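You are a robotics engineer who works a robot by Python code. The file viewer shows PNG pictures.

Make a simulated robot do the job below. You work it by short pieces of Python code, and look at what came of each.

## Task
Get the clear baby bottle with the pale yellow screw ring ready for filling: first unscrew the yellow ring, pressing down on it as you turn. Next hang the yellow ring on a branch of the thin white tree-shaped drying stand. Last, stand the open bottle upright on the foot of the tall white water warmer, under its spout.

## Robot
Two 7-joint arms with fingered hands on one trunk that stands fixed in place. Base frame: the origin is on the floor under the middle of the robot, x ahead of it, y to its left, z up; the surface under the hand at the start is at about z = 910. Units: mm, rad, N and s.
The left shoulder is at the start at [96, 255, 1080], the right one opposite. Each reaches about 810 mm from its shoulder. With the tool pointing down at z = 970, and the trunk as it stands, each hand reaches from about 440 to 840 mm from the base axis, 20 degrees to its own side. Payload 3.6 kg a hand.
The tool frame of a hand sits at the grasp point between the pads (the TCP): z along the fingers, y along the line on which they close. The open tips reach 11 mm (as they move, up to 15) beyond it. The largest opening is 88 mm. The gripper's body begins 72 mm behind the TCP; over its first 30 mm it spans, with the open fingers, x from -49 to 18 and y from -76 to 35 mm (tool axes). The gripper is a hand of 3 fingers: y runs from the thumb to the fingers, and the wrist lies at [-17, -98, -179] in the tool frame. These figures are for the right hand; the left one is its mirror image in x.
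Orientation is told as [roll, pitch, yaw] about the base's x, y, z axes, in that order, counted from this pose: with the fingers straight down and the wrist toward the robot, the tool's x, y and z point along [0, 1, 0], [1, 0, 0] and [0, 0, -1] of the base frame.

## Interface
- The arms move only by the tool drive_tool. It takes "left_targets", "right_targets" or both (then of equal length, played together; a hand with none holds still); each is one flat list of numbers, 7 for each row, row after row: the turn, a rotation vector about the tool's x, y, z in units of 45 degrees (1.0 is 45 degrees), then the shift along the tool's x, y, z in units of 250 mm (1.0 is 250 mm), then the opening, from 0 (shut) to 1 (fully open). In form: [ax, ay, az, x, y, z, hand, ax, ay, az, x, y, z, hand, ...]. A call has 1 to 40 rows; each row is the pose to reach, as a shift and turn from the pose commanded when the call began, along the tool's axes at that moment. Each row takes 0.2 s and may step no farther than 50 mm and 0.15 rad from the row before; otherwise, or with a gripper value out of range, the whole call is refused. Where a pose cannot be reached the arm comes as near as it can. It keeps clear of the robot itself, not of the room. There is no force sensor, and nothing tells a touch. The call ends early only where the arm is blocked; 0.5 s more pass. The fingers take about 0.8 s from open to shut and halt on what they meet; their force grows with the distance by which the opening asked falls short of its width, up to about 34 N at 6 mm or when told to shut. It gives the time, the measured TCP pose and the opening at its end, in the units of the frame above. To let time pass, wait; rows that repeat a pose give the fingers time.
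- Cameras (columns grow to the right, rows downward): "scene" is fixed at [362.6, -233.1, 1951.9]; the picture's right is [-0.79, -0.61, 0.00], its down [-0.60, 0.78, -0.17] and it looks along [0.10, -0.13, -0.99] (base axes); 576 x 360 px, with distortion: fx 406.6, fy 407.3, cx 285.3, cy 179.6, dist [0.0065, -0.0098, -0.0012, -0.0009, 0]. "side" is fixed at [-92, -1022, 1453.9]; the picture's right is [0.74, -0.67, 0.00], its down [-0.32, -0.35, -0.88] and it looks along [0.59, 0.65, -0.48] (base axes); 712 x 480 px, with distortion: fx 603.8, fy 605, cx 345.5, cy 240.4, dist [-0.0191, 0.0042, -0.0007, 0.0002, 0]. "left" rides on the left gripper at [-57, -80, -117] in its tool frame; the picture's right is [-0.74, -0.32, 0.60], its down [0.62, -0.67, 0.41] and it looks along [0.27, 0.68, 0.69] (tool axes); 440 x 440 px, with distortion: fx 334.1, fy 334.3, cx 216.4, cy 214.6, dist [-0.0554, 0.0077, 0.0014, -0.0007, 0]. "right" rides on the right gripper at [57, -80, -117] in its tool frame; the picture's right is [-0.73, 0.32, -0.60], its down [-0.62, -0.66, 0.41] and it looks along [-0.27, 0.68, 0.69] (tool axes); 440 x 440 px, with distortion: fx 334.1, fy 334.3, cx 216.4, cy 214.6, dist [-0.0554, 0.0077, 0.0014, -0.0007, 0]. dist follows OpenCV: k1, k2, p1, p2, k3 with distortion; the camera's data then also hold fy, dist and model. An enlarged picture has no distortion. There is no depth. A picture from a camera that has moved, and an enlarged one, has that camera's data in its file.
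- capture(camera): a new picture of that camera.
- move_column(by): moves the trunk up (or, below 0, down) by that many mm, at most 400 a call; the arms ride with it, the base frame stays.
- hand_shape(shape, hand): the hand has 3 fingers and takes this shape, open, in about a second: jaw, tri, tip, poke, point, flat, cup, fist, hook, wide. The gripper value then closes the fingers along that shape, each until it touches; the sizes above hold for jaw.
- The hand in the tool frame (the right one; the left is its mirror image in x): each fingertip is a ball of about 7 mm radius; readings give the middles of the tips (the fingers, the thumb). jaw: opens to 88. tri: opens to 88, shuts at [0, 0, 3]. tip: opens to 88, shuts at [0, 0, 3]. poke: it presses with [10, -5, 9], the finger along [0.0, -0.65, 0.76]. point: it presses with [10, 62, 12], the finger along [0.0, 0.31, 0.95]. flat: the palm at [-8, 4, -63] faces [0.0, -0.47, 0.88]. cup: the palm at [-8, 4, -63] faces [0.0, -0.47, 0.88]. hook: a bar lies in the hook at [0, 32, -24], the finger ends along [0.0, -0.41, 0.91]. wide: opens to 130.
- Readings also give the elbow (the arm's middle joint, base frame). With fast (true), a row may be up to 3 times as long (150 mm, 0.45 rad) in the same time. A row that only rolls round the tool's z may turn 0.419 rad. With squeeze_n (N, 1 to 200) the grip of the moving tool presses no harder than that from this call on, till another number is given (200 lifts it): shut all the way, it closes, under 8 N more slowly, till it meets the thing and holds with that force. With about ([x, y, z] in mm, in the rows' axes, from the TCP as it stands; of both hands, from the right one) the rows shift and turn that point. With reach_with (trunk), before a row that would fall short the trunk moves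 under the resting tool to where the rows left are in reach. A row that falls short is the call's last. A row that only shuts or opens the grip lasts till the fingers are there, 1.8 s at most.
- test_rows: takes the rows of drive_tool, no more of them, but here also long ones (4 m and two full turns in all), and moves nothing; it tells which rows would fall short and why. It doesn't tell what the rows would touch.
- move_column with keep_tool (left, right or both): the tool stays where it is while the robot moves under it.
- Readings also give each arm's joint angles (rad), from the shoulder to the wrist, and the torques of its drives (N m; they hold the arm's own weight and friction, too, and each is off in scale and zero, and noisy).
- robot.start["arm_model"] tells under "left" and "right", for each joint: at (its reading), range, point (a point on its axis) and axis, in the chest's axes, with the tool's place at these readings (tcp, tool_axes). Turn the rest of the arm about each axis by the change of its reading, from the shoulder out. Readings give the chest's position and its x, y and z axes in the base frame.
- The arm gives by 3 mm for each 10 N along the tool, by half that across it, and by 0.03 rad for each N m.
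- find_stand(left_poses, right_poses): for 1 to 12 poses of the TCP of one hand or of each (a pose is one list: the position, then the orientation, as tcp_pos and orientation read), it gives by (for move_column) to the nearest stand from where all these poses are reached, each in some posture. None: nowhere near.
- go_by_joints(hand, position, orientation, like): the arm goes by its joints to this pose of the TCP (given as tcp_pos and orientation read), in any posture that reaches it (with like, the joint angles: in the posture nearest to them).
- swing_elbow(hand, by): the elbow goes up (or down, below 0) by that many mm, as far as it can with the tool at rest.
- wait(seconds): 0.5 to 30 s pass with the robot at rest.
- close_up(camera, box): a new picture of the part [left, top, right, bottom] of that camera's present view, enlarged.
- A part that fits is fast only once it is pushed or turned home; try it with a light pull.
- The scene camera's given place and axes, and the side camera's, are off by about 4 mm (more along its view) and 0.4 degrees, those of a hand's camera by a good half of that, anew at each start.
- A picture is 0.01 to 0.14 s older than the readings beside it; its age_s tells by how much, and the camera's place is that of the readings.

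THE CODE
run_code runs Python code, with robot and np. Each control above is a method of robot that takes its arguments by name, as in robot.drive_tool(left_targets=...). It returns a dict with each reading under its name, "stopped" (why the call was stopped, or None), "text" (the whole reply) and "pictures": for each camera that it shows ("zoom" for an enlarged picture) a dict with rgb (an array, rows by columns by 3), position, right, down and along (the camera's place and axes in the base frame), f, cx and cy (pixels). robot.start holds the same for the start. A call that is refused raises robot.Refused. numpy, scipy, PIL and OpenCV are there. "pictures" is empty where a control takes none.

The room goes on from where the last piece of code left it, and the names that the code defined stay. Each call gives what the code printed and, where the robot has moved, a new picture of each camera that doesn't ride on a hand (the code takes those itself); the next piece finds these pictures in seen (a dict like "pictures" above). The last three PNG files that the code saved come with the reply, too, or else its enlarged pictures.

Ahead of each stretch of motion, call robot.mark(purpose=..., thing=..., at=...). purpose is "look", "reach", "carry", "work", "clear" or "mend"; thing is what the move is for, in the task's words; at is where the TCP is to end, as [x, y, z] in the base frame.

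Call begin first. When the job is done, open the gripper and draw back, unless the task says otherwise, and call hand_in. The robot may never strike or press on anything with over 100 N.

Request:
begin()

```text
The code runs in /workdir/runs/start0.
t: 0.0
left_tcp_pos: [457.1, -68.3, 1292.2]
left_orientation: [0.001, 0.001, -0.002]
left_opening: 87.7
left_shape: jaw
left_fingertips: [[-10.0, 51.5, 2.8], [9.8, 51.7, 3.3], [0.2, -50.9, 1.4]]
left_joint angles: [2.503, -0.187, -1.065, 0.948, 1.342, -2.014, 1.105]
left_joint torques: [10.02, 5.29, 4.37, -2.27, -0.51, 0.17, -0.05]
left_elbow: [309.1, 169.8, 1291.8]
right_tcp_pos: [345.1, -457.2, 1200.4]
right_orientation: [0.001, 0.003, 0.001]
right_opening: 87.8
right_shape: jaw
right_fingertips: [[10.6, 50.5, 3.1], [-9.7, 51.3, 2.3], [-0.3, -51.1, 1.3]]
right_joint angles: [0.414, 1.705, 0.841, 1.887, 1.824, -1.911, 0.44]
right_joint torques: [2.35, 9.54, 2.45, -1.8, -0.24, 0.55, 0.1]
right_elbow: [104.6, -563.9, 1148.1]
trunk travel left (down, up): [-225.0, 532.0]
chest position: [80.0, -2.9, 1082.7]
chest axes: [[0.9796, 0.0003, -0.201], [0.0, 1.0, 0.0017], [0.201, -0.0016, 0.9796]]
at 0 s; pictures: scene, side
```

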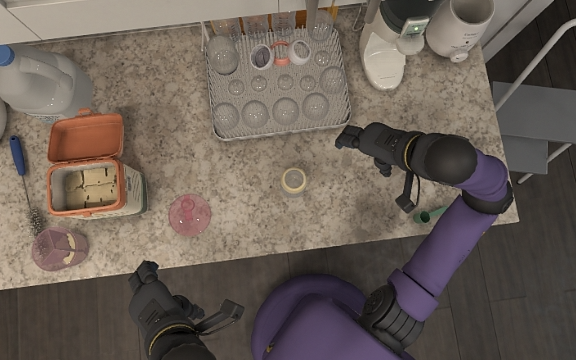

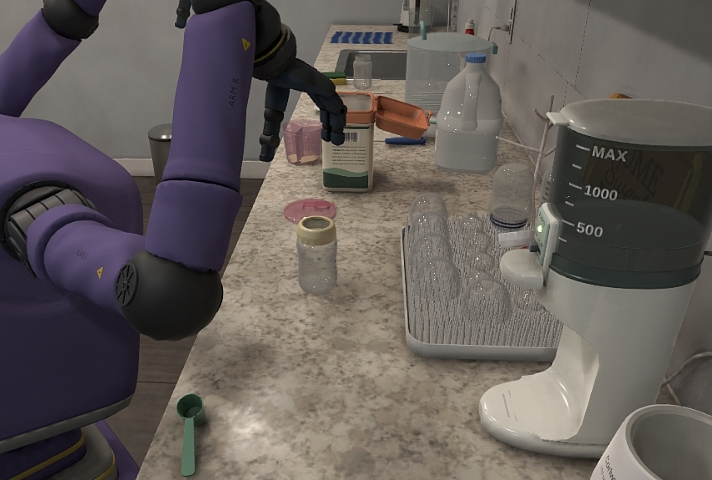

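```python
import json, PIL.Image as Im, cv2
print(robot.start.keys())
for k,v in robot.start.items():
    if k not in('pictures','text'): print(k, v)
for k,v in robot.start['pictures'].items():
    print(k,{a:b for a,b in v.items() if a!='rgb'})
def save(p,name):
    Im.fromarray(p['rgb']).save(name)
Z={}
def zoom(cam,box,name):
    r=robot.close_up(camera=cam,box=box)
    p=r['pictures']['zoom']; Z[name]=p; save(p,name+'.png'); print(name,p['rgb'].shape,{a:b for a,b in p.items() if a!='rgb'})
    return p
zoom('side',[260,180,380,310],'s_bot')
zoom('scene',[263,150,323,210],'t_bot')
zoom('side',[440,70,712,480],'s_warm')
```

```text
dict_keys(['stopped', 'text', 't', 'left_tcp_pos', 'left_orientation', 'left_opening', 'left_shape', 'left_fingertips', 'left_joint angles', 'left_joint torques', 'left_elbow', 'right_tcp_pos', 'right_orientation', 'right_opening', 'right_shape', 'right_fingertips', 'right_joint angles', 'right_joint torques', 'right_elbow', 'trunk travel left (down, up)', 'chest position', 'chest axes', 'pictures', 'arm_model'])
stopped None
t 0.0
left_tcp_pos [457.1, -68.3, 1292.2]
left_orientation [0.001, 0.001, -0.002]
left_opening 87.7
left_shape jaw
left_fingertips [[-10.0, 51.5, 2.8], [9.8, 51.7, 3.3], [0.2, -50.9, 1.4]]
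left_joint angles [2.503, -0.187, -1.065, 0.948, 1.342, -2.014, 1.105]
left_joint torques [10.02, 5.29, 4.37, -2.27, -0.51, 0.17, -0.05]
left_elbow [309.1, 169.8, 1291.8]
right_tcp_pos [345.1, -457.2, 1200.4]
right_orientation [0.001, 0.003, 0.001]
right_opening 87.8
right_shape jaw
right_fingertips [[10.6, 50.5, 3.1], [-9.7, 51.3, 2.3], [-0.3, -51.1, 1.3]]
right_joint angles [0.414, 1.705, 0.841, 1.887, 1.824, -1.911, 0.44]
right_joint torques [2.35, 9.54, 2.45, -1.8, -0.24, 0.55, 0.1]
right_elbow [104.6, -563.9, 1148.1]
trunk travel left (down, up) [-225.0, 532.0]
chest position [80.0, -2.9, 1082.7]
chest axes [[0.9796, 0.0003, -0.201], [0.0, 1.0, 0.0017], [0.201, -0.0016, 0.9796]]
arm_model {'left': {'at': [2.50315, -0.18605, -1.065, 0.94806, 1.34163, -2.01498, 1.10444], 'range': [[-1.15192, 2.96706], [-0.40143, 2.56563], [-2.56563, 2.56563], [0.03491, 2.51327], [-2.86234, 2.86234], [-2.00713, 2.00713], [-3.00197, 3.00197]], 'point': [[16.6, 188.4, 0.1], [16.6, 256.4, 0.0], [71.2, 239.2, 74.0], [184.3, 174.0, 251.5], [201.4, 110.0, 321.9], [190.6, -47.7, 437.6], [231.9, -47.8, 401.3]], 'axis': [[-0.0003, -1.0, 0.0016], [-0.8049, 0.0012, 0.5934], [-0.5831, 0.1839, -0.7913], [0.6508, -0.4773, -0.5905], [0.0549, 0.8052, -0.5904], [-0.5896, -0.451, -0.67], [-0.7512, 0.0015, 0.66]], 'slides': [False, False, False, False, False, False, False], 'tcp': [322.7, -64.8, 282.2], 'tool_axes': [[0.0001, 1.0, -0.0022], [0.9792, 0.0004, 0.2028], [0.2028, -0.0022, -0.9792]]}, 'right': {'at': [0.41347, 1.70519, 0.84073, 1.88635, 1.82335, -1.91044, 0.4393], 'range': [[-1.15192, 2.96706], [-0.40143, 2.56563], [-2.56563, 2.56563], [0.03491, 2.51327], [-2.86234, 2.86234], [-2.00713, 2.00713], [-3.00197, 3.00197]], 'point': [[16.4, -184.8, 0.7], [16.4, -252.8, 0.8], [11.3, -345.5, 12.4], [8.5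, -559.0, 67.1], [38.6, -548.3, 158.3], [99.9, -469.3, 326.7], [141.2, -469.4, 290.4]], 'axis': [[-0.0003, -1.0, 0.0016], [-0.9145, -0.0004, -0.4045], [-0.0545, -0.9908, 0.1241], [-0.9488, 0.0901, 0.3028], [0.3127, 0.4037, 0.8598], [0.2804, -0.9041, 0.3225], [0.7515, -0.0022, -0.6598]], 'slides': [False, False, False, False, False, False, False], 'tcp': [232.0, -453.0, 171.3], 'tool_axes': [[0.0002, 1.0, -0.0032], [0.9792, 0.0005, 0.2031], [0.2031, -0.0032, -0.9792]]}}
scene {'position': array([ 362.6, -233.1, 1951.9]), 'right': array([-0.7913, -0.6115,  0.    ]), 'down': array([-0.6027,  0.7799, -0.1691]), 'along': array([ 0.1034, -0.1338, -0.9856]), 'f': 406.6, 'cx': 285.3, 'cy': 179.6, 'fy': 407.3, 'dist': array([ 0.0065, -0.0098, -0.0012, -0.0009,  0.    ]), 'model': 'radial', 'age_s': 0.048}
right {'position': array([ 265.1, -399.8, 1315.6]), 'right': array([ 0.319 , -0.7353,  0.598 ]), 'down': array([-0.6646, -0.6235, -0.4119]), 'along': array([ 0.6757, -0.266 , -0.6875]), 'f': 334.1, 'cx': 216.4, 'cy': 214.6, 'fy': 334.3, 'dist': array([-0.0554,  0.0077,  0.0014, -0.0007,  0.    ]), 'model': 'radial', 'age_s': 0.049}
left {'position': array([ 376.8, -124.9, 1408. ]), 'right': array([-0.3177, -0.7352, -0.5989]), 'down': array([-0.6663,  0.6225, -0.4107]), 'along': array([ 0.6746,  0.2685, -0.6876]), 'f': 334.1, 'cx': 216.4, 'cy': 214.6, 'fy': 334.3, 'dist': array([-0.0554,  0.0077,  0.0014, -0.0007,  0.    ]), 'model': 'radial', 'age_s': 0.044}
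side {'position': array([  -92. , -1022. ,  1453.9]), 'right': array([ 0.7437, -0.6685,  0.    ]), 'down': array([-0.3183, -0.3541, -0.8794]), 'along': array([ 0.5879,  0.654 , -0.4761]), 'f': 603.8, 'cx': 345.5, 'cy': 240.4, 'fy': 605.0, 'dist': array([-0.0191,  0.0042, -0.0007,  0.0002,  0.    ]), 'model': 'radial', 'age_s': 0.082}
s_bot (481, 712, 3) {'position': array([  -92. , -1022. ,  1453.9]), 'right': array([ 0.7437, -0.6685,  0.    ]), 'down': array([-0.3183, -0.3541, -0.8794]), 'along': array([ 0.5879,  0.654 , -0.4761]), 'f': 2236.9, 'cx': 450.5, 'cy': 223.4, 'age_s': 0.082}
t_bot (358, 576, 3) {'position': array([ 362.6, -233.1, 1951.9]), 'right': array([-0.7913, -0.6115,  0.    ]), 'down': array([-0.6027,  0.7799, -0.1691]), 'along': array([ 0.1034, -0.1338, -0.9856]), 'f': 2432.3, 'cx': 241.9, 'cy': 176.4, 'age_s': 0.048}
s_warm (481, 712, 3) {'position': array([  -92. , -1022. ,  1453.9]), 'right': array([ 0.7437, -0.6685,  0.    ]), 'down': array([-0.3183, -0.3541, -0.8794]), 'along': array([ 0.5879,  0.654 , -0.4761]), 'f': 703.8, 'cx': 279.4, 'cy': 199.4, 'age_s': 0.082}
at 0 s; pictures: s_bot.png, t_bot.png, s_warm.png
```

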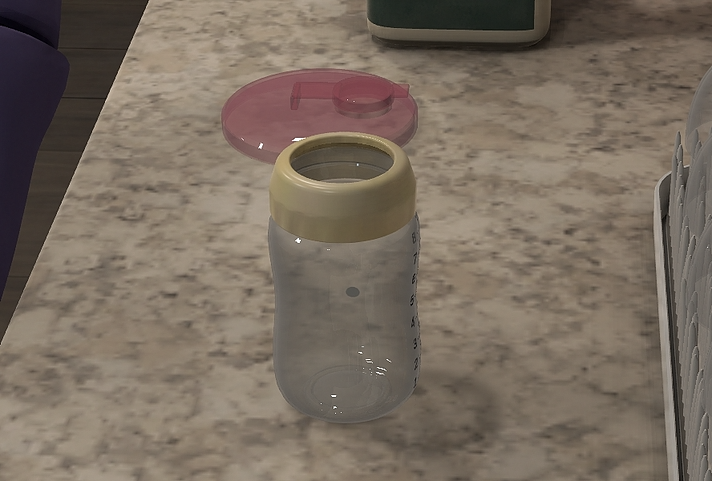

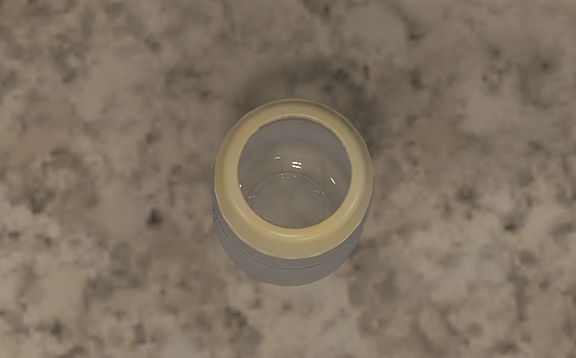

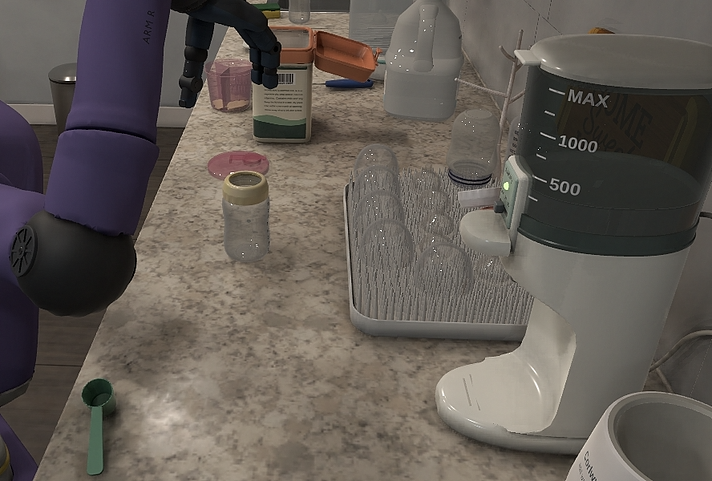

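```python
zoom('side',[460,80,600,260],'s_tree')
zoom('scene',[190,0,360,110],'t_tree')
zoom('scene',[335,0,475,100],'t_warm')
```

```text
s_tree (481, 712, 3) {'position': array([  -92. , -1022. ,  1453.9]), 'right': array([ 0.7437, -0.6685,  0.    ]), 'down': array([-0.3183, -0.3541, -0.8794]), 'along': array([ 0.5879,  0.654 , -0.4761]), 'f': 1610.7, 'cx': -137.8, 'cy': 428.4, 'age_s': 0.082}
t_tree (358, 576, 3) {'position': array([ 362.6, -233.1, 1951.9]), 'right': array([-0.7913, -0.6115,  0.    ]), 'down': array([-0.6027,  0.7799, -0.1691]), 'along': array([ 0.1034, -0.1338, -0.9856]), 'f': 1330.6, 'cx': 321.3, 'cy': 585.3, 'age_s': 0.048}
t_warm (358, 576, 3) {'position': array([ 362.6, -233.1, 1951.9]), 'right': array([-0.7913, -0.6115,  0.    ]), 'down': array([-0.6027,  0.7799, -0.1691]), 'along': array([ 0.1034, -0.1338, -0.9856]), 'f': 1462.6, 'cx': -142.7, 'cy': 643.5, 'age_s': 0.048}
at 0 s; pictures: s_tree.png, t_tree.png, t_warm.png
```

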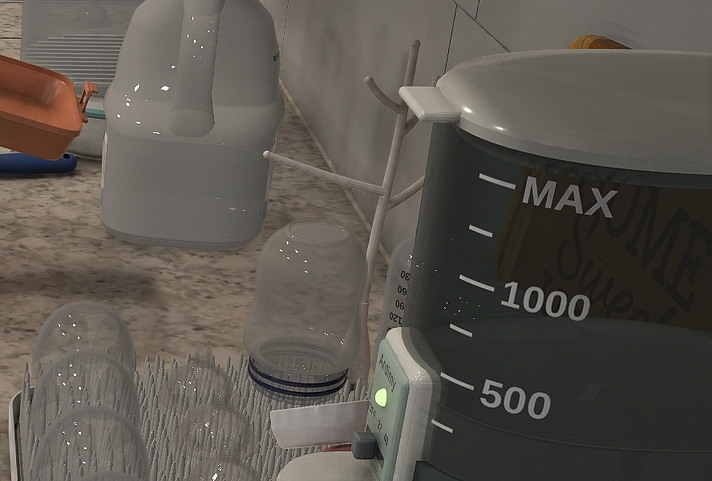

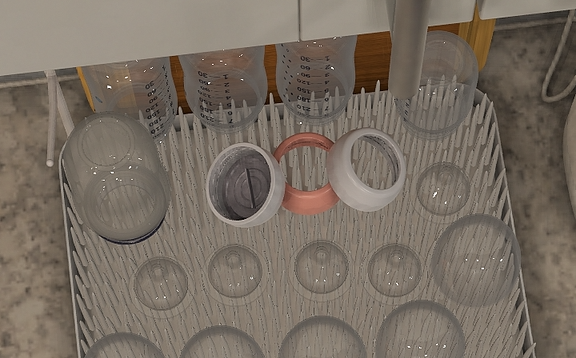

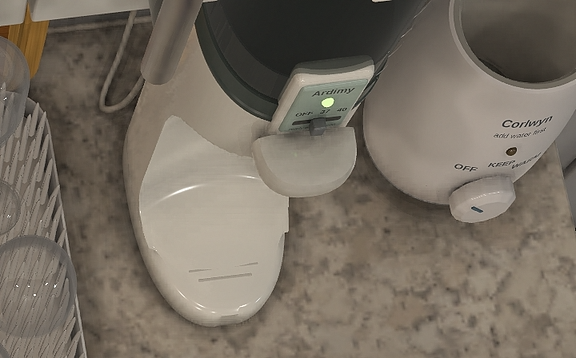

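```python
def cap(cam,name):
    r=robot.capture(camera=cam); p=r['pictures'][cam]; Z[name]=p
    Im.fromarray(p['rgb']).resize((p['rgb'].shape[1]*2,p['rgb'].shape[0]*2),Im.LANCZOS).save(name+'.png'); return p
cap('left','l0'); cap('right','r0')
```

```text
at 0 s; pictures: l0.png, r0.png
```

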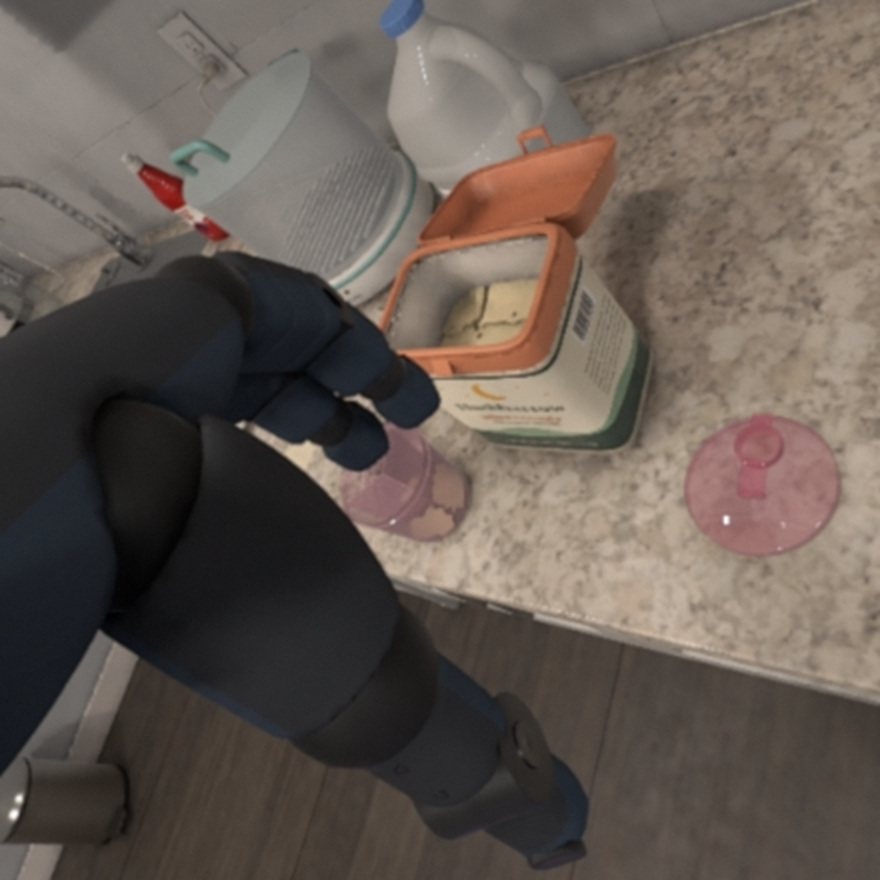

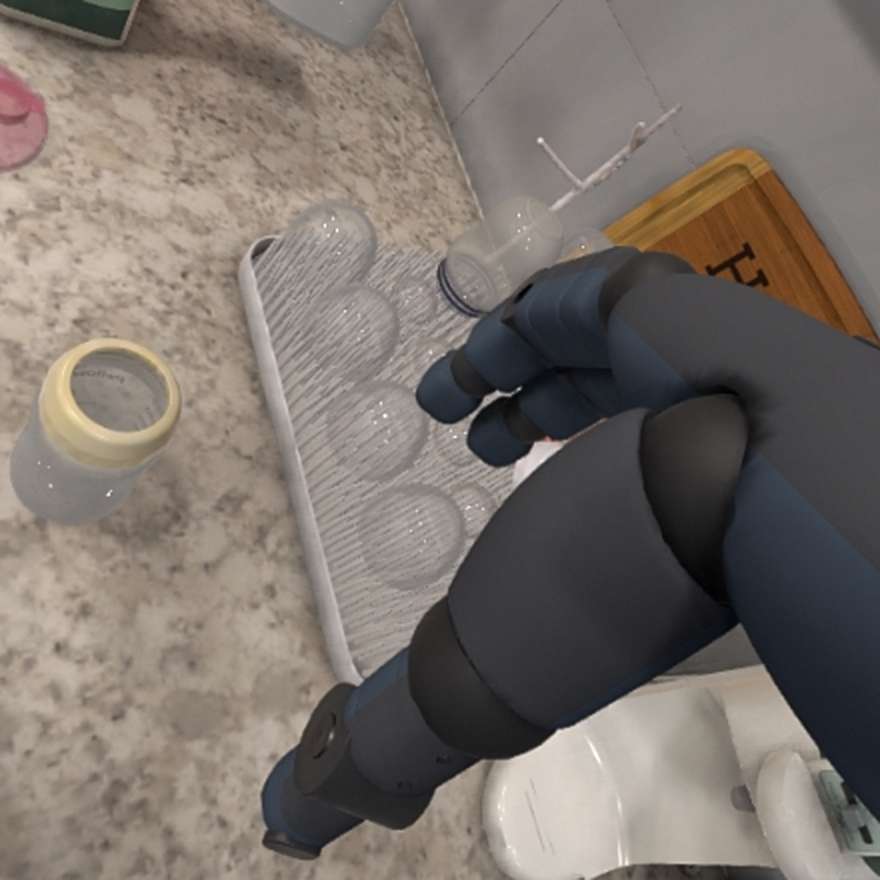

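```python
zoom('right',[240,35,360,155],'r_tree')
zoom('right',[0,160,110,270],'r_bot')
zoom('right',[230,320,440,440],'r_warm')
```

```text
r_tree (440, 440, 3) {'position': array([ 265.1, -399.8, 1315.6]), 'right': array([ 0.319 , -0.7353,  0.598 ]), 'down': array([-0.6646, -0.6235, -0.4119]), 'along': array([ 0.6757, -0.266 , -0.6875]), 'f': 1174.5, 'cx': -81.6, 'cy': 649.9, 'age_s': 0.049}
r_bot (440, 440, 3) {'position': array([ 265.1, -399.8, 1315.6]), 'right': array([ 0.319 , -0.7353,  0.598 ]), 'down': array([-0.6646, -0.6235, -0.4119]), 'along': array([ 0.6757, -0.266 , -0.6875]), 'f': 1282.4, 'cx': 850.3, 'cy': 219.4, 'age_s': 0.049}
r_warm (440, 440, 3) {'position': array([ 265.1, -399.8, 1315.6]), 'right': array([ 0.319 , -0.7353,  0.598 ]), 'down': array([-0.6646, -0.6235, -0.4119]), 'along': array([ 0.6757, -0.266 , -0.6875]), 'f': 665.0, 'cx': -27.4, 'cy': -30.5, 'age_s': 0.049}
at 0 s; pictures: r_tree.png, r_bot.png, r_warm.png
```

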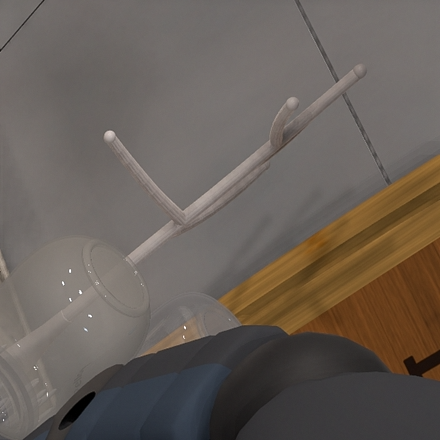

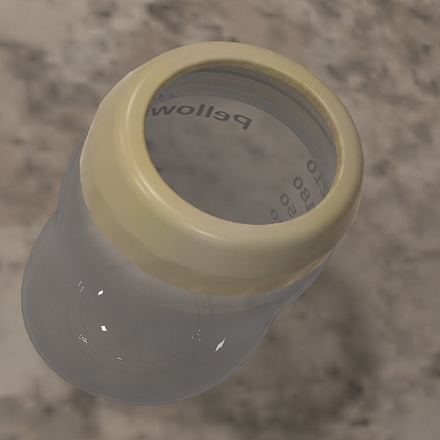

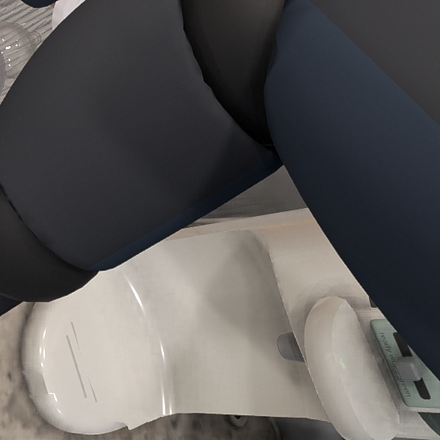

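```python
zoom('side',[480,85,600,165],'s_tree2')
zoom('scene',[170,0,266,60],'t_tree2')
zoom('side',[460,230,660,470],'s_warm2')
```

```text
s_tree2 (481, 712, 3) {'position': array([  -92. , -1022. ,  1453.9]), 'right': array([ 0.7437, -0.6685,  0.    ]), 'down': array([-0.3183, -0.3541, -0.8794]), 'along': array([ 0.5879,  0.654 , -0.4761]), 'f': 3557.8, 'cx': -793.3, 'cy': 920.7, 'age_s': 0.082}
t_tree2 (358, 576, 3) {'position': array([ 362.6, -233.1, 1951.9]), 'right': array([-0.7913, -0.6115,  0.    ]), 'down': array([-0.6027,  0.7799, -0.1691]), 'along': array([ 0.1034, -0.1338, -0.9856]), 'f': 2439.0, 'cx': 690.5, 'cy': 1072.6, 'age_s': 0.048}
s_warm2 (481, 712, 3) {'position': array([  -92. , -1022. ,  1453.9]), 'right': array([ 0.7437, -0.6685,  0.    ]), 'down': array([-0.3183, -0.3541, -0.8794]), 'along': array([ 0.5879,  0.654 , -0.4761]), 'f': 1202.8, 'cx': -27.2, 'cy': 20.5, 'age_s': 0.082}
at 0 s; pictures: s_tree2.png, t_tree2.png, s_warm2.png
```

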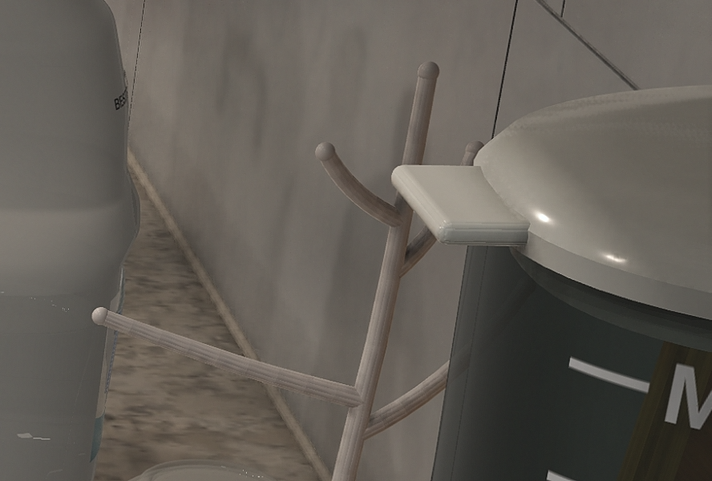

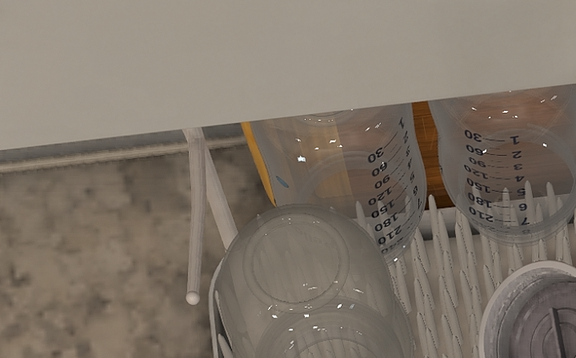

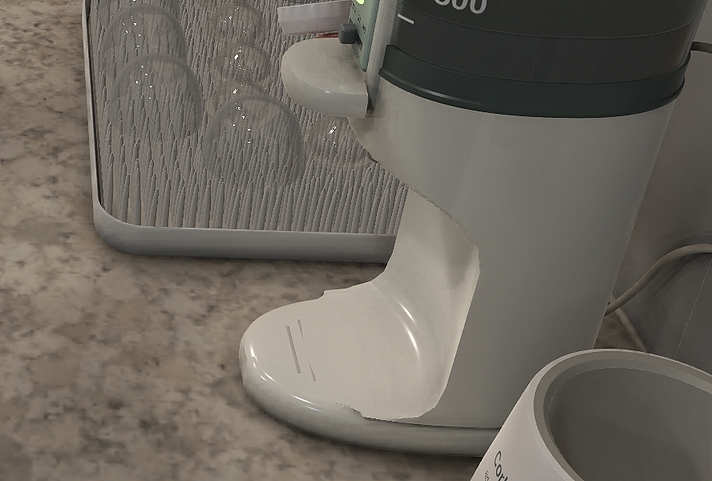

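```python
from scipy.spatial.transform import Rotation as Rot
from scipy.optimize import least_squares
Z['scene0']=robot.start['pictures']['scene']; Z['side0']=robot.start['pictures']['side']
def P(p): return Z[p] if isinstance(p,str) else p
def ray(p,u,v):
    p=P(p)
    if 'dist' in p:
        K=np.array([[p['f'],0,p['cx']],[0,p.get('fy',p['f']),p['cy']],[0,0,1]])
        x,y=cv2.undistortPoints(np.array([[[u,v]]],float),K,np.array(p['dist']))[0,0]
    else: x,y=(u-p['cx'])/p['f'],(v-p['cy'])/p['f']
    d=x*p['right']+y*p['down']+p['along']; return np.array(p['position'],float),d/np.linalg.norm(d)
def proj(p,X):
    p=P(p); X=np.atleast_2d(X)-p['position']
    c=np.stack([X@p['right'],X@p['down'],X@p['along']],1)
    if 'dist' in p:
        K=np.array([[p['f'],0,p['cx']],[0,p.get('fy',p['f']),p['cy']],[0,0,1]])
        return cv2.projectPoints(c,np.zeros(3),np.zeros(3),K,np.array(p['dist']))[0][:,0]
    return np.stack([c[:,0]/c[:,2]*p['f']+p['cx'],c[:,1]/c[:,2]*p['f']+p['cy']],1)
def tri(*obs):
    A=np.zeros((3,3));b=np.zeros(3);rs=[]
    for p,u,v in obs:
        o,d=ray(p,u,v);M=np.eye(3)-np.outer(d,d);A+=M;b+=M@o;rs.append((o,M))
    X=np.linalg.solve(A,b); return X.round(1),[round(float(np.linalg.norm(M@(X-o))),1) for o,M in rs]
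def onz(p,u,v,z):
    o,d=ray(p,u,v); return (o+d*(z-o[2])/d[2]).round(1)
print('ring hole top',tri(('s_bot',342,162),('t_bot',295,172),('r_bot',243,142)))
print('long branch tip',tri(('s_tree2',100,316),('t_tree2',193,298),('r_tree',110,136)))
print('long branch root',tri(('s_tree2',362,399),('r_tree',185,219)))
print('short branch tip',tri(('s_tree2',324,151),('r_tree',292,103)))
print('short branch root',tri(('s_tree2',401,222),('r_tree',274,147)))
print('top',tri(('s_tree2',428,70),('r_tree',360,71)))
print('counter edge',onz('scene0',0,288,910),onz('scene0',519,222,910),onz('scene0',481,50,910))
print('edge side',onz('side0',136,478,910),onz('side0',240,230,910))
print('foot marks',tri(('t_warm',199,280),('s_warm2',288,327),('r_warm',66,337)),tri(('t_warm',252,274),('s_warm2',299,373),('r_warm',86,398)))
print('green led',tri(('t_warm',328,102),('s_tree',381,397)))
print('spout',onz('r_warm',289,346,1080))
print('rack corners',onz('scene0',216,139,930),onz('scene0',351,122,930),onz('scene0',338,28,930))
print('cabinet?', ray('scene0',0,45),ray('scene0',300,10))
```

```text
ring hole top (array([ 439.6, -366.8, 1027.8]), [3.2, 7.3, 4.3])
long branch tip (array([ 768.6, -458.1, 1115.5]), [2.9, 5.8, 3.4])
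long branch root (array([ 818.7, -513.7, 1092.5]), [0.5, 0.5])
short branch tip (array([ 796.6, -502.2, 1167.4]), [1.2, 1.2])
short branch root (array([ 820. , -516. , 1144.4]), [2.0, 2.0])
top (array([ 821.3, -516.1, 1188.4]), [1.3, 1.3])
counter edge [865.  274.7 910. ] [ -68.1 -652.7  910. ] [ 266.5 -988.5  910. ]
edge side [  41.8 -528.4  910. ] [ 454.7 -105.3  910. ]
foot marks (array([ 432.4, -735.1,  931.5]), [7.2, 3.1, 4.9]) (array([ 404.4, -762.6,  932.1]), [7.0, 3.2, 4.5])
green led (array([ 420.8, -751.3, 1174.5]), [3.6, 3.6])
spout [ 432.2 -758.6 1080. ]
rack corners [ 677.1 -346.3  930. ] [ 427.1 -597.4  930. ] [ 611.5 -789.9  930. ]
cabinet? (array([ 362.6, -233.1, 1951.9]), array([ 0.67656511,  0.02955399, -0.73578952])) (array([ 362.6, -233.1, 1951.9]), array([ 0.30006445, -0.44299685, -0.84481662]))
at 0 s; pictures: none, as the robot has not moved
```

```python
import time
def cu(cam,box):
    return robot.close_up(camera=cam,box=[int(b) for b in box])['pictures']['zoom']
SZ={'scene':(576,360),'side':(712,480),'left':(440,440),'right':(440,440)}
def patch(p,c,half=35,res=0.5,z=910):
    n=int(2*half/res); g=(np.arange(n)-(n-1)/2)*res
    X,Y=np.meshgrid(c[0]+g,c[1]+g); pts=np.stack([X.ravel(),Y.ravel(),np.full(n*n,float(z))],1)
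    uv=proj(p,pts).astype(np.float32).reshape(n,n,2)
    im=cv2.cvtColor(P(p)['rgb'],cv2.COLOR_RGB2GRAY).astype(np.float32)
    h,w=im.shape; ok=((uv[...,0]>=0)&(uv[...,0]<w)&(uv[...,1]>=0)&(uv[...,1]<h)).mean()
    out=cv2.remap(im,uv[...,0],uv[...,1],cv2.INTER_LINEAR,borderMode=cv2.BORDER_REPLICATE)
    return cv2.GaussianBlur(out,(0,0),2)-cv2.GaussianBlur(out,(0,0),14),ok
def tiles(cam,nx,ny):
    W,H=SZ[cam]; out=[]
    for i in range(2*nx-1):
        for j in range(2*ny-1):
            out.append(cu(cam,[i*W/nx/2,j*H/ny/2,(i/2+1)*W/nx,(j/2+1)*H/ny]))
    return out
t0=time.time()
TL={'scene':tiles('scene',3,3),'side':tiles('side',2,2),'right':tiles('right',2,2),'left':tiles('left',2,2)}
print(time.time()-t0)
def best(tl,X):
    b=None
    for p in tl:
        if (np.array(X)-p['position'])@p['along']<50: continue
        u,v=proj(p,X)[0]; h,w=p['rgb'].shape[:2]; m=min(u,w-u,v,h-v)
        if b is None or m>b[0]: b=(m,p)
    return b
U=np.array([1,1,0])/2**.5; W=np.array([1,-1,0])/2**.5; UP=np.array([0,0,1.])
def uw(u,w,z): return u*U+w*W+z*UP
def touw(X): X=np.array(X); return np.round([X@U,X@W,X[2]],1)
def match(a,b):
    r=cv2.matchTemplate(b,a,cv2.TM_CCOEFF_NORMED); _,mx,_,(x,y)=cv2.minMaxLoc(r)
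    if x in(0,r.shape[1]-1) or y in (0,r.shape[0]-1): return 0,0,0
    dx=(r[y,x-1]-r[y,x+1])/(2*(r[y,x-1]-2*r[y,x]+r[y,x+1])); dy=(r[y-1,x]-r[y+1,x])/(2*(r[y-1,x]-2*r[y,x]+r[y+1,x]))
    return mx,(x+dx-(r.shape[1]-1)/2)*.5,(y+dy-(r.shape[0]-1)/2)*.5
M=[]
for u in range(-420,760,45):
    for w in range(450,1020,45):
        X=uw(u,w,910); b=best(TL['scene'],X)
        if b[0]<40: continue
        a,ok=patch(b[1],X,25)
        if ok<1: continue
        for cam in('side','right','left'):
            bb=best(TL[cam],X)
            if bb is None or bb[0]<30: continue
            c,ok=patch(bb[1],X,50)
            if ok<.8: continue
            s,dx,dy=match(a,c)
            if s>.72: M.append((cam,X,dx,dy,s))
for cam in('side','right','left'):
    m=[x for x in M if x[0]==cam]; print(cam,len(m))
    for x in m[::max(1,len(m)//14)]: print('  ',touw(x[1]),round(x[2],1),round(x[3],1),round(x[4],2))
```

```text
19.19712805747986
side 80
   [-285.  720.  910.] -9.0 6.6 0.97
   [-150.  450.  910.] -9.6 8.4 0.89
   [-105.  495.  910.] -9.0 8.8 0.94
   [-60. 540. 910.] -8.4 9.2 0.97
   [-15. 585. 910.] -8.2 9.5 0.93
   [ 75. 450. 910.] -8.0 11.0 0.91
   [120. 630. 910.] -7.0 11.1 0.76
   [165. 675. 910.] -6.4 11.0 0.98
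   [255. 450. 910.] -6.6 13.4 0.92
   [300. 630. 910.] -5.6 12.8 0.95
   [345. 675. 910.] -5.0 12.9 0.96
   [390. 720. 910.] -4.9 13.4 0.98
   [435. 720. 910.] -4.3 13.8 0.93
   [480. 495. 910.] -4.4 16.4 0.96
   [525. 450. 910.] -3.9 17.8 0.94
   [570. 450. 910.] -3.6 18.2 0.84
right 67
   [-240.  810.  910.] -6.6 12.1 0.73
   [-105.  630.  910.] -7.3 10.8 0.93
   [-15. 630. 910.] -7.2 10.4 0.96
   [120. 675. 910.] -6.9 10.1 0.82
   [210. 630. 910.] -6.6 10.4 0.98
   [255. 675. 910.] -6.3 10.4 0.96
   [300. 720. 910.] -6.3 10.7 0.96
   [300. 945. 910.] -7.3 10.7 0.91
   [345. 720. 910.] -5.8 10.8 0.96
   [345. 900. 910.] -6.8 10.6 0.97
   [390. 630. 910.] -5.1 11.2 0.87
   [390. 810. 910.] -5.8 10.7 0.98
   [390. 990. 910.] -6.9 10.6 0.96
   [435. 810. 910.] -5.5 10.8 0.95
   [435. 990. 910.] -6.4 10.4 0.97
   [480. 990. 910.] -5.8 10.3 0.94
   [525. 990. 910.] -5.0 10.6 0.9
left 56
   [300. 450. 910.] -7.4 7.4 0.98
   [300. 720. 910.] -7.6 7.2 0.96
   [300. 900. 910.] -8.1 7.4 0.97
   [345. 540. 910.] -21.0 14.0 0.88
   [345. 720. 910.] -7.4 7.2 0.97
   [345. 900. 910.] -8.2 7.3 0.96
   [390. 495. 910.] -7.0 7.2 0.92
   [390. 675. 910.] -7.4 7.0 0.96
   [390. 855. 910.] -7.7 7.1 0.97
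   [435. 495. 910.] -7.0 7.5 0.98
   [435. 855. 910.] -7.8 7.1 0.95
   [480. 450. 910.] -6.7 7.8 0.95
   [480. 945. 910.] -8.1 7.2 0.97
   [525. 990. 910.] -8.1 7.2 0.92
at 0 s; pictures: 065_zoom.png, 066_zoom.png, 067_zoom.png
```

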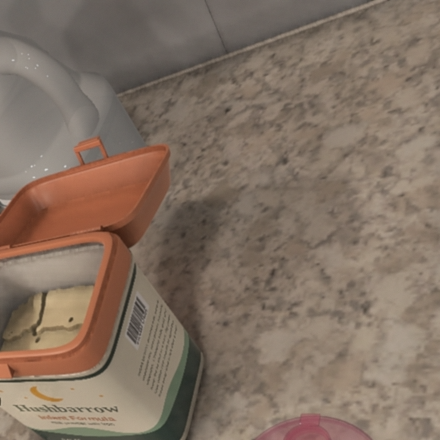

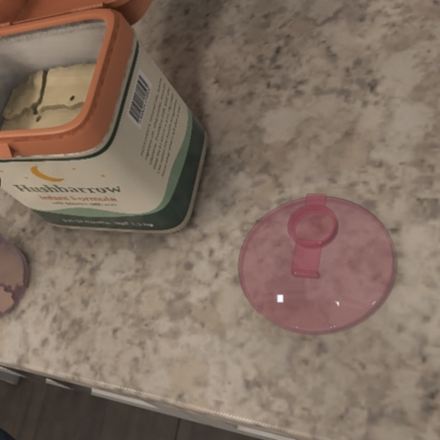

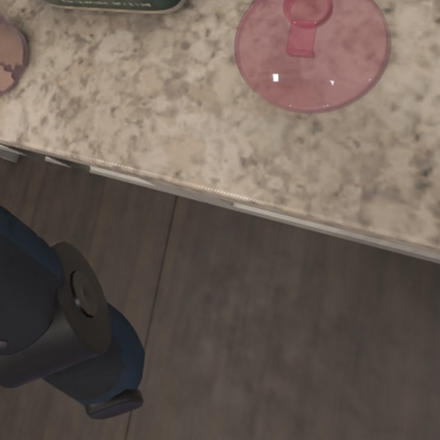

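```python
CAMS=['scene','side','right','left']
P0={c:robot.start['pictures'][c] for c in CAMS}
def axes(p): return np.stack([p['right'],p['down'],p['along']],1)
def corr(p,d):
    A=axes(p); q=dict(p); q['position']=p['position']+A@d[:3]; B=A@Rot.from_rotvec(d[3:]).as_matrix()
    q['right'],q['down'],q['along']=B[:,0],B[:,1],B[:,2]; return q
def camdir(p,X): # direction in camera axes
    v=axes(p).T@(np.array(X)-p['position']); return v/np.linalg.norm(v)
OBS=[]  # plane pairs
for cam,X,dx,dy,s in M:
    if s>.85: OBS.append((cam,camdir(P0['scene'],X),camdir(P0[cam],X+[dx,dy,0])))
def pd(name,u,v):
    p=P(name); o,d=ray(p,u,v); return axes(p).T@d
PT=[{'side':pd('s_tree2',100,316),'scene':pd('t_tree2',193,298),'right':pd('r_tree',110,136)},
    {'side':pd('s_tree2',324,151),'right':pd('r_tree',292,103)},
    {'side':pd('s_tree2',428,70),'right':pd('r_tree',360,71)},
    {'side':pd('s_bot',342,162),'scene':pd('t_bot',295,172),'right':pd('r_bot',243,142)},
    {'scene':pd('t_warm',328,102),'side':pd('s_tree',381,397)}]
SIG={'scene':[3,3,6,.007,.007,.007],'side':[3,3,6,.007,.007,.007],'right':[1.6,1.6,3,.004,.004,.004],'left':[1.6,1.6,3,.004,.004,.004]}
def res(x):
    C={c:corr(P0[c],x[6*i:6*i+6]) for i,c in enumerate(CAMS)}; A={c:axes(C[c]) for c in CAMS}; z=x[24]; r=[]
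    def hit(c,v): d=A[c]@v; o=C[c]['position']; return o+d*(z-o[2])/d[2]
    for cam,a,b in OBS: r+=list((hit('scene',a)-hit(cam,b))[:2]/0.4)
    for pt in PT:
        AA=np.zeros((3,3));bb=np.zeros(3);rs=[]
        for c,v in pt.items():
            d=A[c]@v;Mm=np.eye(3)-np.outer(d,d);AA+=Mm;bb+=Mm@C[c]['position'];rs.append((C[c]['position'],Mm))
        X=np.linalg.solve(AA,bb)
        for o,Mm in rs: r+=list(Mm@(X-o)/0.4)
    for i,c in enumerate(CAMS): r+=list(x[6*i:6*i+6]/SIG[c])
    r.append((z-910)/3); return np.array(r)
x0=np.zeros(25);x0[24]=910
sol=least_squares(res,x0,loss='soft_l1',f_scale=2,x_scale=[1,1,1,.001,.001,.001]*4+[1])
D={c:sol.x[6*i:6*i+6] for i,c in enumerate(CAMS)}
for c in CAMS: print(c,D[c][:3].round(1),np.degrees(D[c][3:]).round(2))
print('z',sol.x[24],'rms',np.median(np.abs(sol.fun[:2*len(OBS)]))*.4)
def whichcam(p):
    for c in('scene','side'):
        if np.linalg.norm(p['position']-P0[c]['position'])<1: return c
RAW=dict(Z)
for k in list(Z):
    c=whichcam(Z[k]) or ('left' if k[0]=='l' else 'right'); Z[k]=corr(RAW[k],D[c])
for nm,o in [('hole',[('s_bot',342,162),('t_bot',295,172),('r_bot',243,142)]),('tip',[('s_tree2',100,316),('t_tree2',193,298),('r_tree',110,136)]),('root',[('s_tree2',362,399),('r_tree',185,219)]),('stip',[('s_tree2',324,151),('r_tree',292,103)]),('top',[('s_tree2',428,70),('r_tree',360,71)]),('m1',[('t_warm',199,280),('s_warm2',288,327),('r_warm',66,337)]),('m2',[('t_warm',252,274),('s_warm2',299,373),('r_warm',86,398)]),('led',[('t_warm',328,102),('s_tree',381,397)])]:
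    X,e=tri(*o); print(nm,X,touw(X),e)
```

```text
scene [-0.9  3.7  2. ] [-0.37  0.16 -0.05]
side [-1.7 -3.1  9.4] [-0.21  0.14 -0.04]
right [1.2 0.6 1.4] [-0.11  0.02 -0.2 ]
left [0.8 0.1 1.3] [-0.05  0.13 -0.08]
z 911.755176434684 rms 0.08268670551555601
hole [ 437.4 -365.9 1026.8] [  50.6  568.  1026.8] [0.3, 0.2, 0.2]
tip [ 763.5 -456.5 1114.1] [ 217.1  862.7 1114.1] [0.1, 0.3, 0.3]
root [ 814.  -514.5 1092.6] [ 211.8  939.4 1092.6] [0.2, 0.2]
stip [ 792.1 -502.8 1166.8] [ 204.6  915.6 1166.8] [0.4, 0.4]
top [ 816.4 -516.5 1187.6] [ 212.1  942.5 1187.6] [0.6, 0.6]
m1 [ 428.4 -730.8  935.1] [-213.8  819.7  935.1] [0.4, 0.9, 1.2]
m2 [ 400.7 -757.9  935.9] [-252.6  819.3  935.9] [0.6, 0.6, 0.8]
led [ 416.9 -746.6 1173.4] [-233.1  822.7 1173.4] [0.0, 0.0]
at 0 s; pictures: none, as the robot has not moved
```

```python
def circ(c,r,ax=UP,n=90):
    ax=np.array(ax,float);ax/=np.linalg.norm(ax); a=np.cross(ax,[1,0.123,0.05]);a/=np.linalg.norm(a);b=np.cross(ax,a)
    t=np.linspace(0,2*np.pi,n); return np.array(c)+r*(np.outer(np.cos(t),a)+np.outer(np.sin(t),b))
COL=[(255,0,0),(0,255,0),(0,120,255),(255,255,0),(255,0,255),(0,255,255),(255,128,0),(255,255,255)]
def over(p,curves,s=2,crop=None):
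    p=P(p); im=cv2.resize(p['rgb'],None,fx=s,fy=s,interpolation=cv2.INTER_CUBIC).copy()
    for i,c in enumerate(curves):
        for u,v in proj(p,c):
            if abs(u)<1e4 and abs(v)<1e4: cv2.circle(im,(int(round((u+.5)*s-.5)),int(round((v+.5)*s-.5))),1,COL[i%8],-1)
    if crop: im=im[crop[1]*s:crop[3]*s,crop[0]*s:crop[2]*s]
    return im
def side_by(ims,name):
    h=max(i.shape[0] for i in ims); Im.fromarray(np.hstack([np.pad(i,((0,h-i.shape[0]),(0,0),(0,0))) for i in ims])).save(name)
B=np.array([437.4,-365.9,0])
cv=[circ(B+[0,0,1027],21.5,n=40),circ(B+[0,0,1019],29,n=40),circ(B+[0,0,1004],30,n=40),circ(B+[0,0,990],31,n=40),circ(B+[0,0,930],31,n=40),circ(B+[0,0,912],22,n=40)]
side_by([over('s_bot',cv,2,(240,110,450,440)),over('t_bot',cv,2,(190,80,400,300)),over('r_bot',cv,2,(0,20,380,420))],'o.png')
zoom('scene',[200,20,260,80],'t_up');Z['t_up']=corr(Z['t_up'],D['scene'])
zoom('side',[470,150,570,240],'s_up');Z['s_up']=corr(Z['s_up'],D['side'])
```

```text
t_up (358, 576, 3) {'position': array([ 362.6, -233.1, 1951.9]), 'right': array([-0.7913, -0.6115,  0.    ]), 'down': array([-0.6027,  0.7799, -0.1691]), 'along': array([ 0.1034, -0.1338, -0.9856]), 'f': 2439.0, 'cx': 618.9, 'cy': 953.5, 'age_s': 0.048}
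s_up (481, 712, 3) {'position': array([  -92. , -1022. ,  1453.9]), 'right': array([ 0.7437, -0.6685,  0.    ]), 'down': array([-0.3183, -0.3541, -0.8794]), 'along': array([ 0.5879,  0.654 , -0.4761]), 'f': 3224.5, 'cx': -578.0, 'cy': 482.7, 'age_s': 0.082}
at 0 s; pictures: o.png, t_up.png, s_up.png
```

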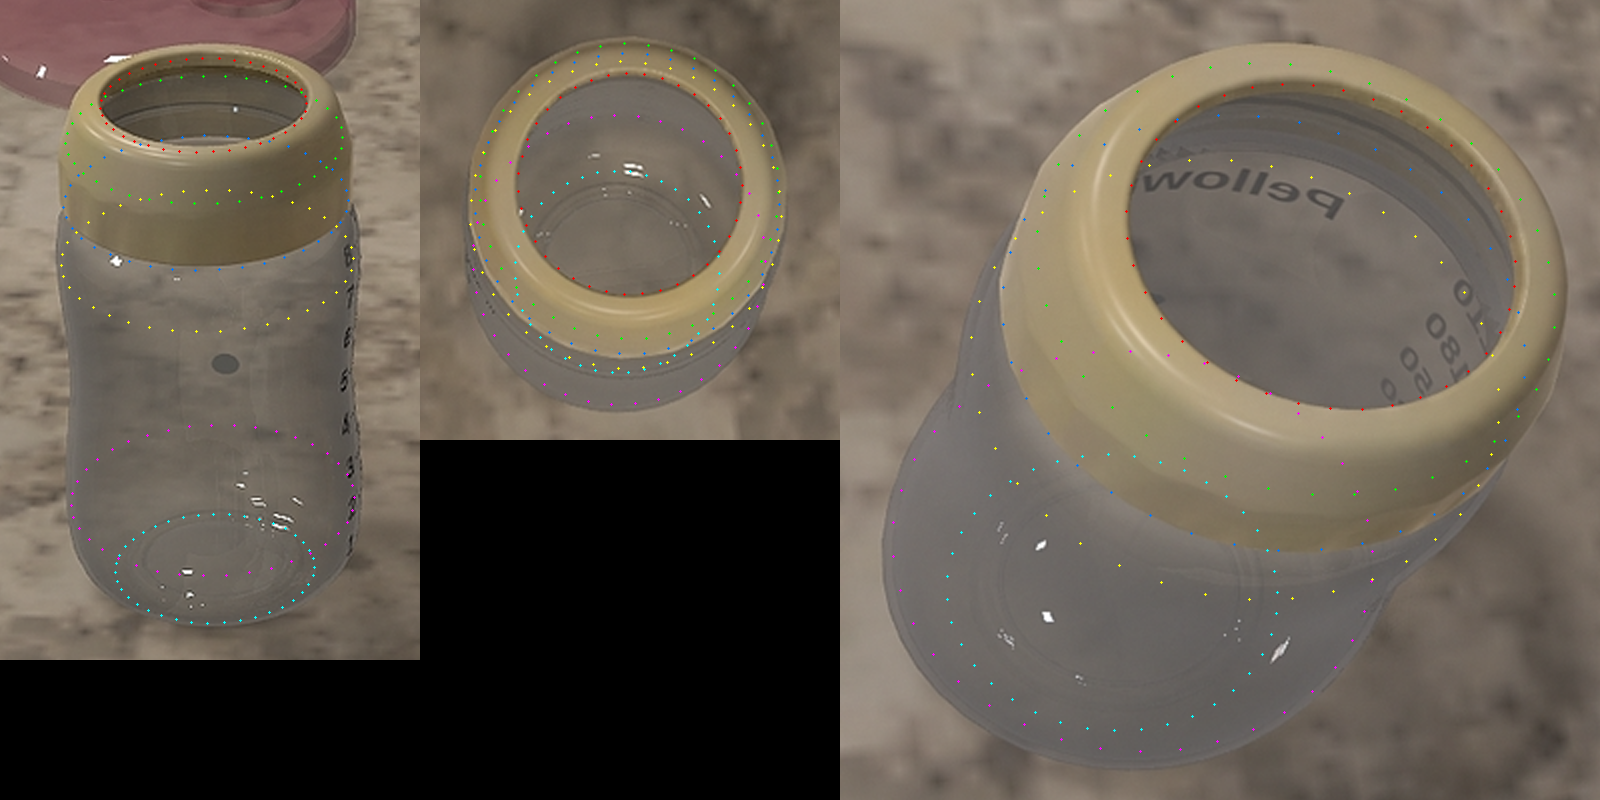

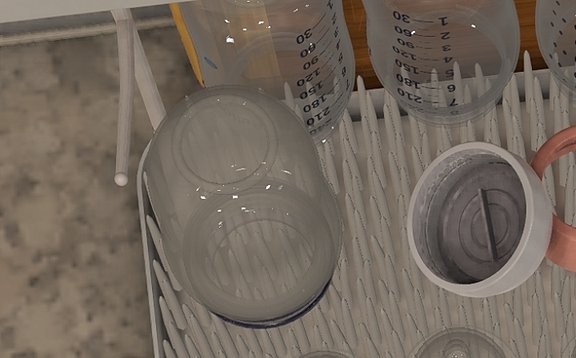

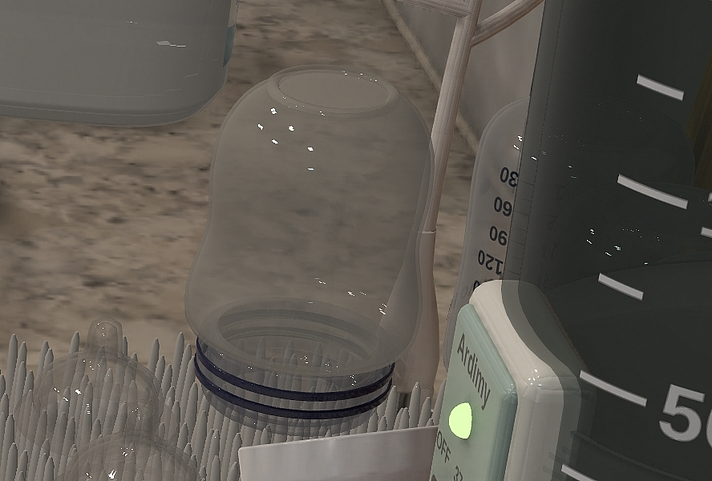

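```python
def T(nm,*o):
    X,e=tri(*o); print(nm,X,'uw',touw(X),e); return X
T('upbottle top',('t_up',224,139),('s_up',333,90),('r_tree',112,273))
T('nipple',('s_up',104,322),('t_tree',159,265))
print('pink lid',touw(onz('scene0',190,214,918)), 'tin',touw(onz('scene0',145,210,915)),touw(onz('scene0',124,160,1070)))
print('scoop',touw(onz('scene0',423,216,925)))
print('wall',touw(onz('l0',870,2,912)) if False else touw(onz('s_tree2',130,150,912)),touw(onz('s_tree2',330,480,912)))
for z in(1300,1350,1400,1450): print('cab edge',z,touw(onz('scene0',0,46,z)),touw(onz('scene0',290,10,z)),'handle',touw(onz('scene0',313,29,z)),touw(onz('scene0',372,20,z)))
# warmer
print('foot outline',[tuple(touw(onz('t_warm',u,v,930))) for u,v in[(140,215),(160,285),(190,318),(230,326),(270,296),(288,230)]])
print('foot back',[tuple(touw(onz('t_warm',u,v,936))) for u,v in[(150,212),(190,190),(230,184)]])
T('paddle L',('t_warm',252,145),('r_warm',325,297))
T('paddle R',('t_warm',355,133),('s_warm2',366,96))
for z in(1060,1070,1080,1090): print('spout',touw(onz('r_warm',287,346,z)))
for z in(1120,1130,1140): print('paddle front',touw(onz('t_warm',312,197,z)),touw(onz('s_warm2',281,70,z)),touw(onz('r_warm',305,345,z)))
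print('white ring',T('wr',('t_tree',367,160),('s_up',340,445)))
zoom('side',[480,215,600,335],'s_sp');Z['s_sp']=corr(Z['s_sp'],D['side'])
zoom('right',[330,360,410,440],'r_sp');Z['r_sp']=corr(Z['r_sp'],D['right'])
```

```text
upbottle top [ 761.5 -501.8 1074.9] uw [ 183.6  893.3 1074.9] [1.7, 0.5, 1.9]
nipple [ 698.3 -471.8 1004.6] uw [ 160.2  827.4 1004.6] [1.4, 1.4]
pink lid [318.8 529.4 918. ] tin [431.8 554.2 915. ] [ 418.8  649.6 1070. ]
scoop [-264.   449.4  925. ]
wall [1080.8 1047.2  912. ] [ 611.7 1046.6  912. ]
cab edge 1300 [ 529.9  813.2 1300. ] [  31.5  818.1 1300. ] handle [  -3.2  778.  1300. ] [-106.8  781.9 1300. ]
cab edge 1350 [ 496.2  782.8 1350. ] [  36.3  787.4 1350. ] handle [   4.2  750.4 1350. ] [ -91.4  753.9 1350. ]
cab edge 1400 [ 462.6  752.4 1400. ] [  40.9  756.5 1400. ] handle [  11.6  722.7 1400. ] [ -76.   725.8 1400. ]
cab edge 1450 [ 429.   721.9 1450. ] [  45.7  725.7 1450. ] handle [  19.   694.9 1450. ] [ -60.6  697.8 1450. ]
foot outline [(np.float64(-180.5), np.float64(877.9), np.float64(930.0)), (np.float64(-186.5), np.float64(821.9), np.float64(930.0)), (np.float64(-204.2), np.float64(793.8), np.float64(930.0)), (np.float64(-232.4), np.float64(784.0), np.float64(930.0)), (np.float64(-265.4), np.float64(803.3), np.float64(930.0)), (np.float64(-287.7), np.float64(852.5), np.float64(930.0))]
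foot back [(np.float64(-186.6), np.float64(876.6), np.float64(936.0)), (np.float64(-218.8), np.float64(890.1), np.float64(936.0)), (np.float64(-249.0), np.float64(891.0), np.float64(936.0))]
paddle L [ 441.5 -729.5 1120.9] uw [-203.6  828.  1120.9] [0.5, 0.5]
paddle R [ 396.5 -768.3 1133. ] uw [-262.9  823.6 1133. ] [1.4, 1.4]
spout [-242.8  874.3 1060. ]
spout [-237.   858.6 1070. ]
spout [-231.3  842.8 1080. ]
spout [-225.5  827.  1090. ]
paddle front [-234.8  790.6 1120. ] [-217.   792.7 1120. ] [-213.3  794.4 1120. ]
paddle front [-230.9  786.1 1130. ] [-233.9  788.6 1130. ] [-207.3  778.  1130. ]
paddle front [-227.   781.6 1140. ] [-250.7  784.5 1140. ] [-201.2  761.4 1140. ]
wr [ 612.3 -613.5 1047.8] uw [-8.0000e-01  8.6680e+02  1.0478e+03] [3.8, 3.8]
white ring [ 612.3 -613.5 1047.8]
s_sp (481, 712, 3) {'position': array([  -92. , -1022. ,  1453.9]), 'right': array([ 0.7437, -0.6685,  0.    ]), 'down': array([-0.3183, -0.3541, -0.8794]), 'along': array([ 0.5879,  0.654 , -0.4761]), 'f': 2417.3, 'cx': -425.0, 'cy': 101.2, 'age_s': 0.082}
r_sp (440, 440, 3) {'position': array([ 265.1, -399.8, 1315.6]), 'right': array([ 0.319 , -0.7353,  0.598 ]), 'down': array([-0.6646, -0.6235, -0.4119]), 'along': array([ 0.6757, -0.266 , -0.6875]), 'f': 1691.8, 'cx': -584.1, 'cy': -747.0, 'age_s': 0.049}
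at 0 s; pictures: s_sp.png, r_sp.png
```

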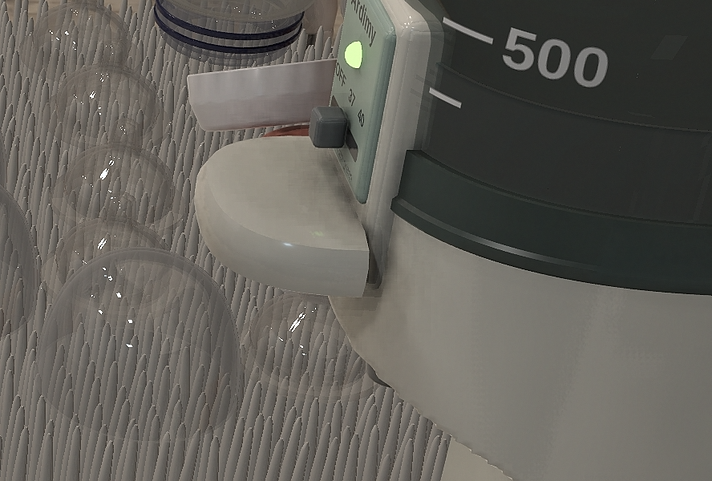

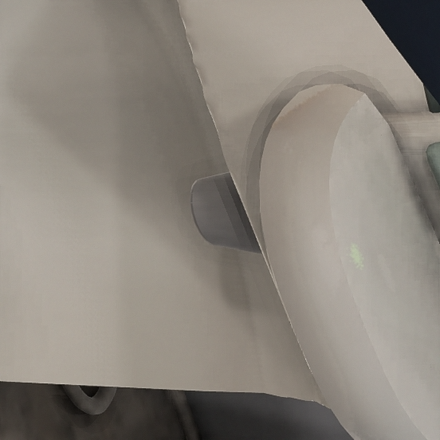

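```python
def zc(cam,box,name,sv=False):
    p=cu(cam,box); RAW[name]=p; Z[name]=corr(p,D[cam])
    if sv: save(p,name+'.png')
    return Z[name]
zc('right',[205,80,295,170],'r_up'); zc('right',[260,45,346,131],'r_br')
T('blue ring',('s_up',294,365),('t_up',262,264))
cb=uw(184,893,0)
cv=[circ(cb+[0,0,1075],17,n=40),circ(cb+[0,0,1068],25,n=40),circ(cb+[0,0,1055],30,n=40),circ(cb+[0,0,1005],33,n=40),circ(cb+[0,0,980],27,n=40)]
side_by([over('s_up',cv,2,(160,40,460,440)),over('t_up',cv,2,(100,50,380,350)),over('r_up',cv,2,(0,60,400,400))],'o.png')
side_by([over('r_br',[],2)],'o2.png')
```

```text
blue ring [ 759.1 -501.5  978.6] uw [182.2 891.4 978.6] [2.3, 2.3]
at 0 s; pictures: o.png, o2.png
```

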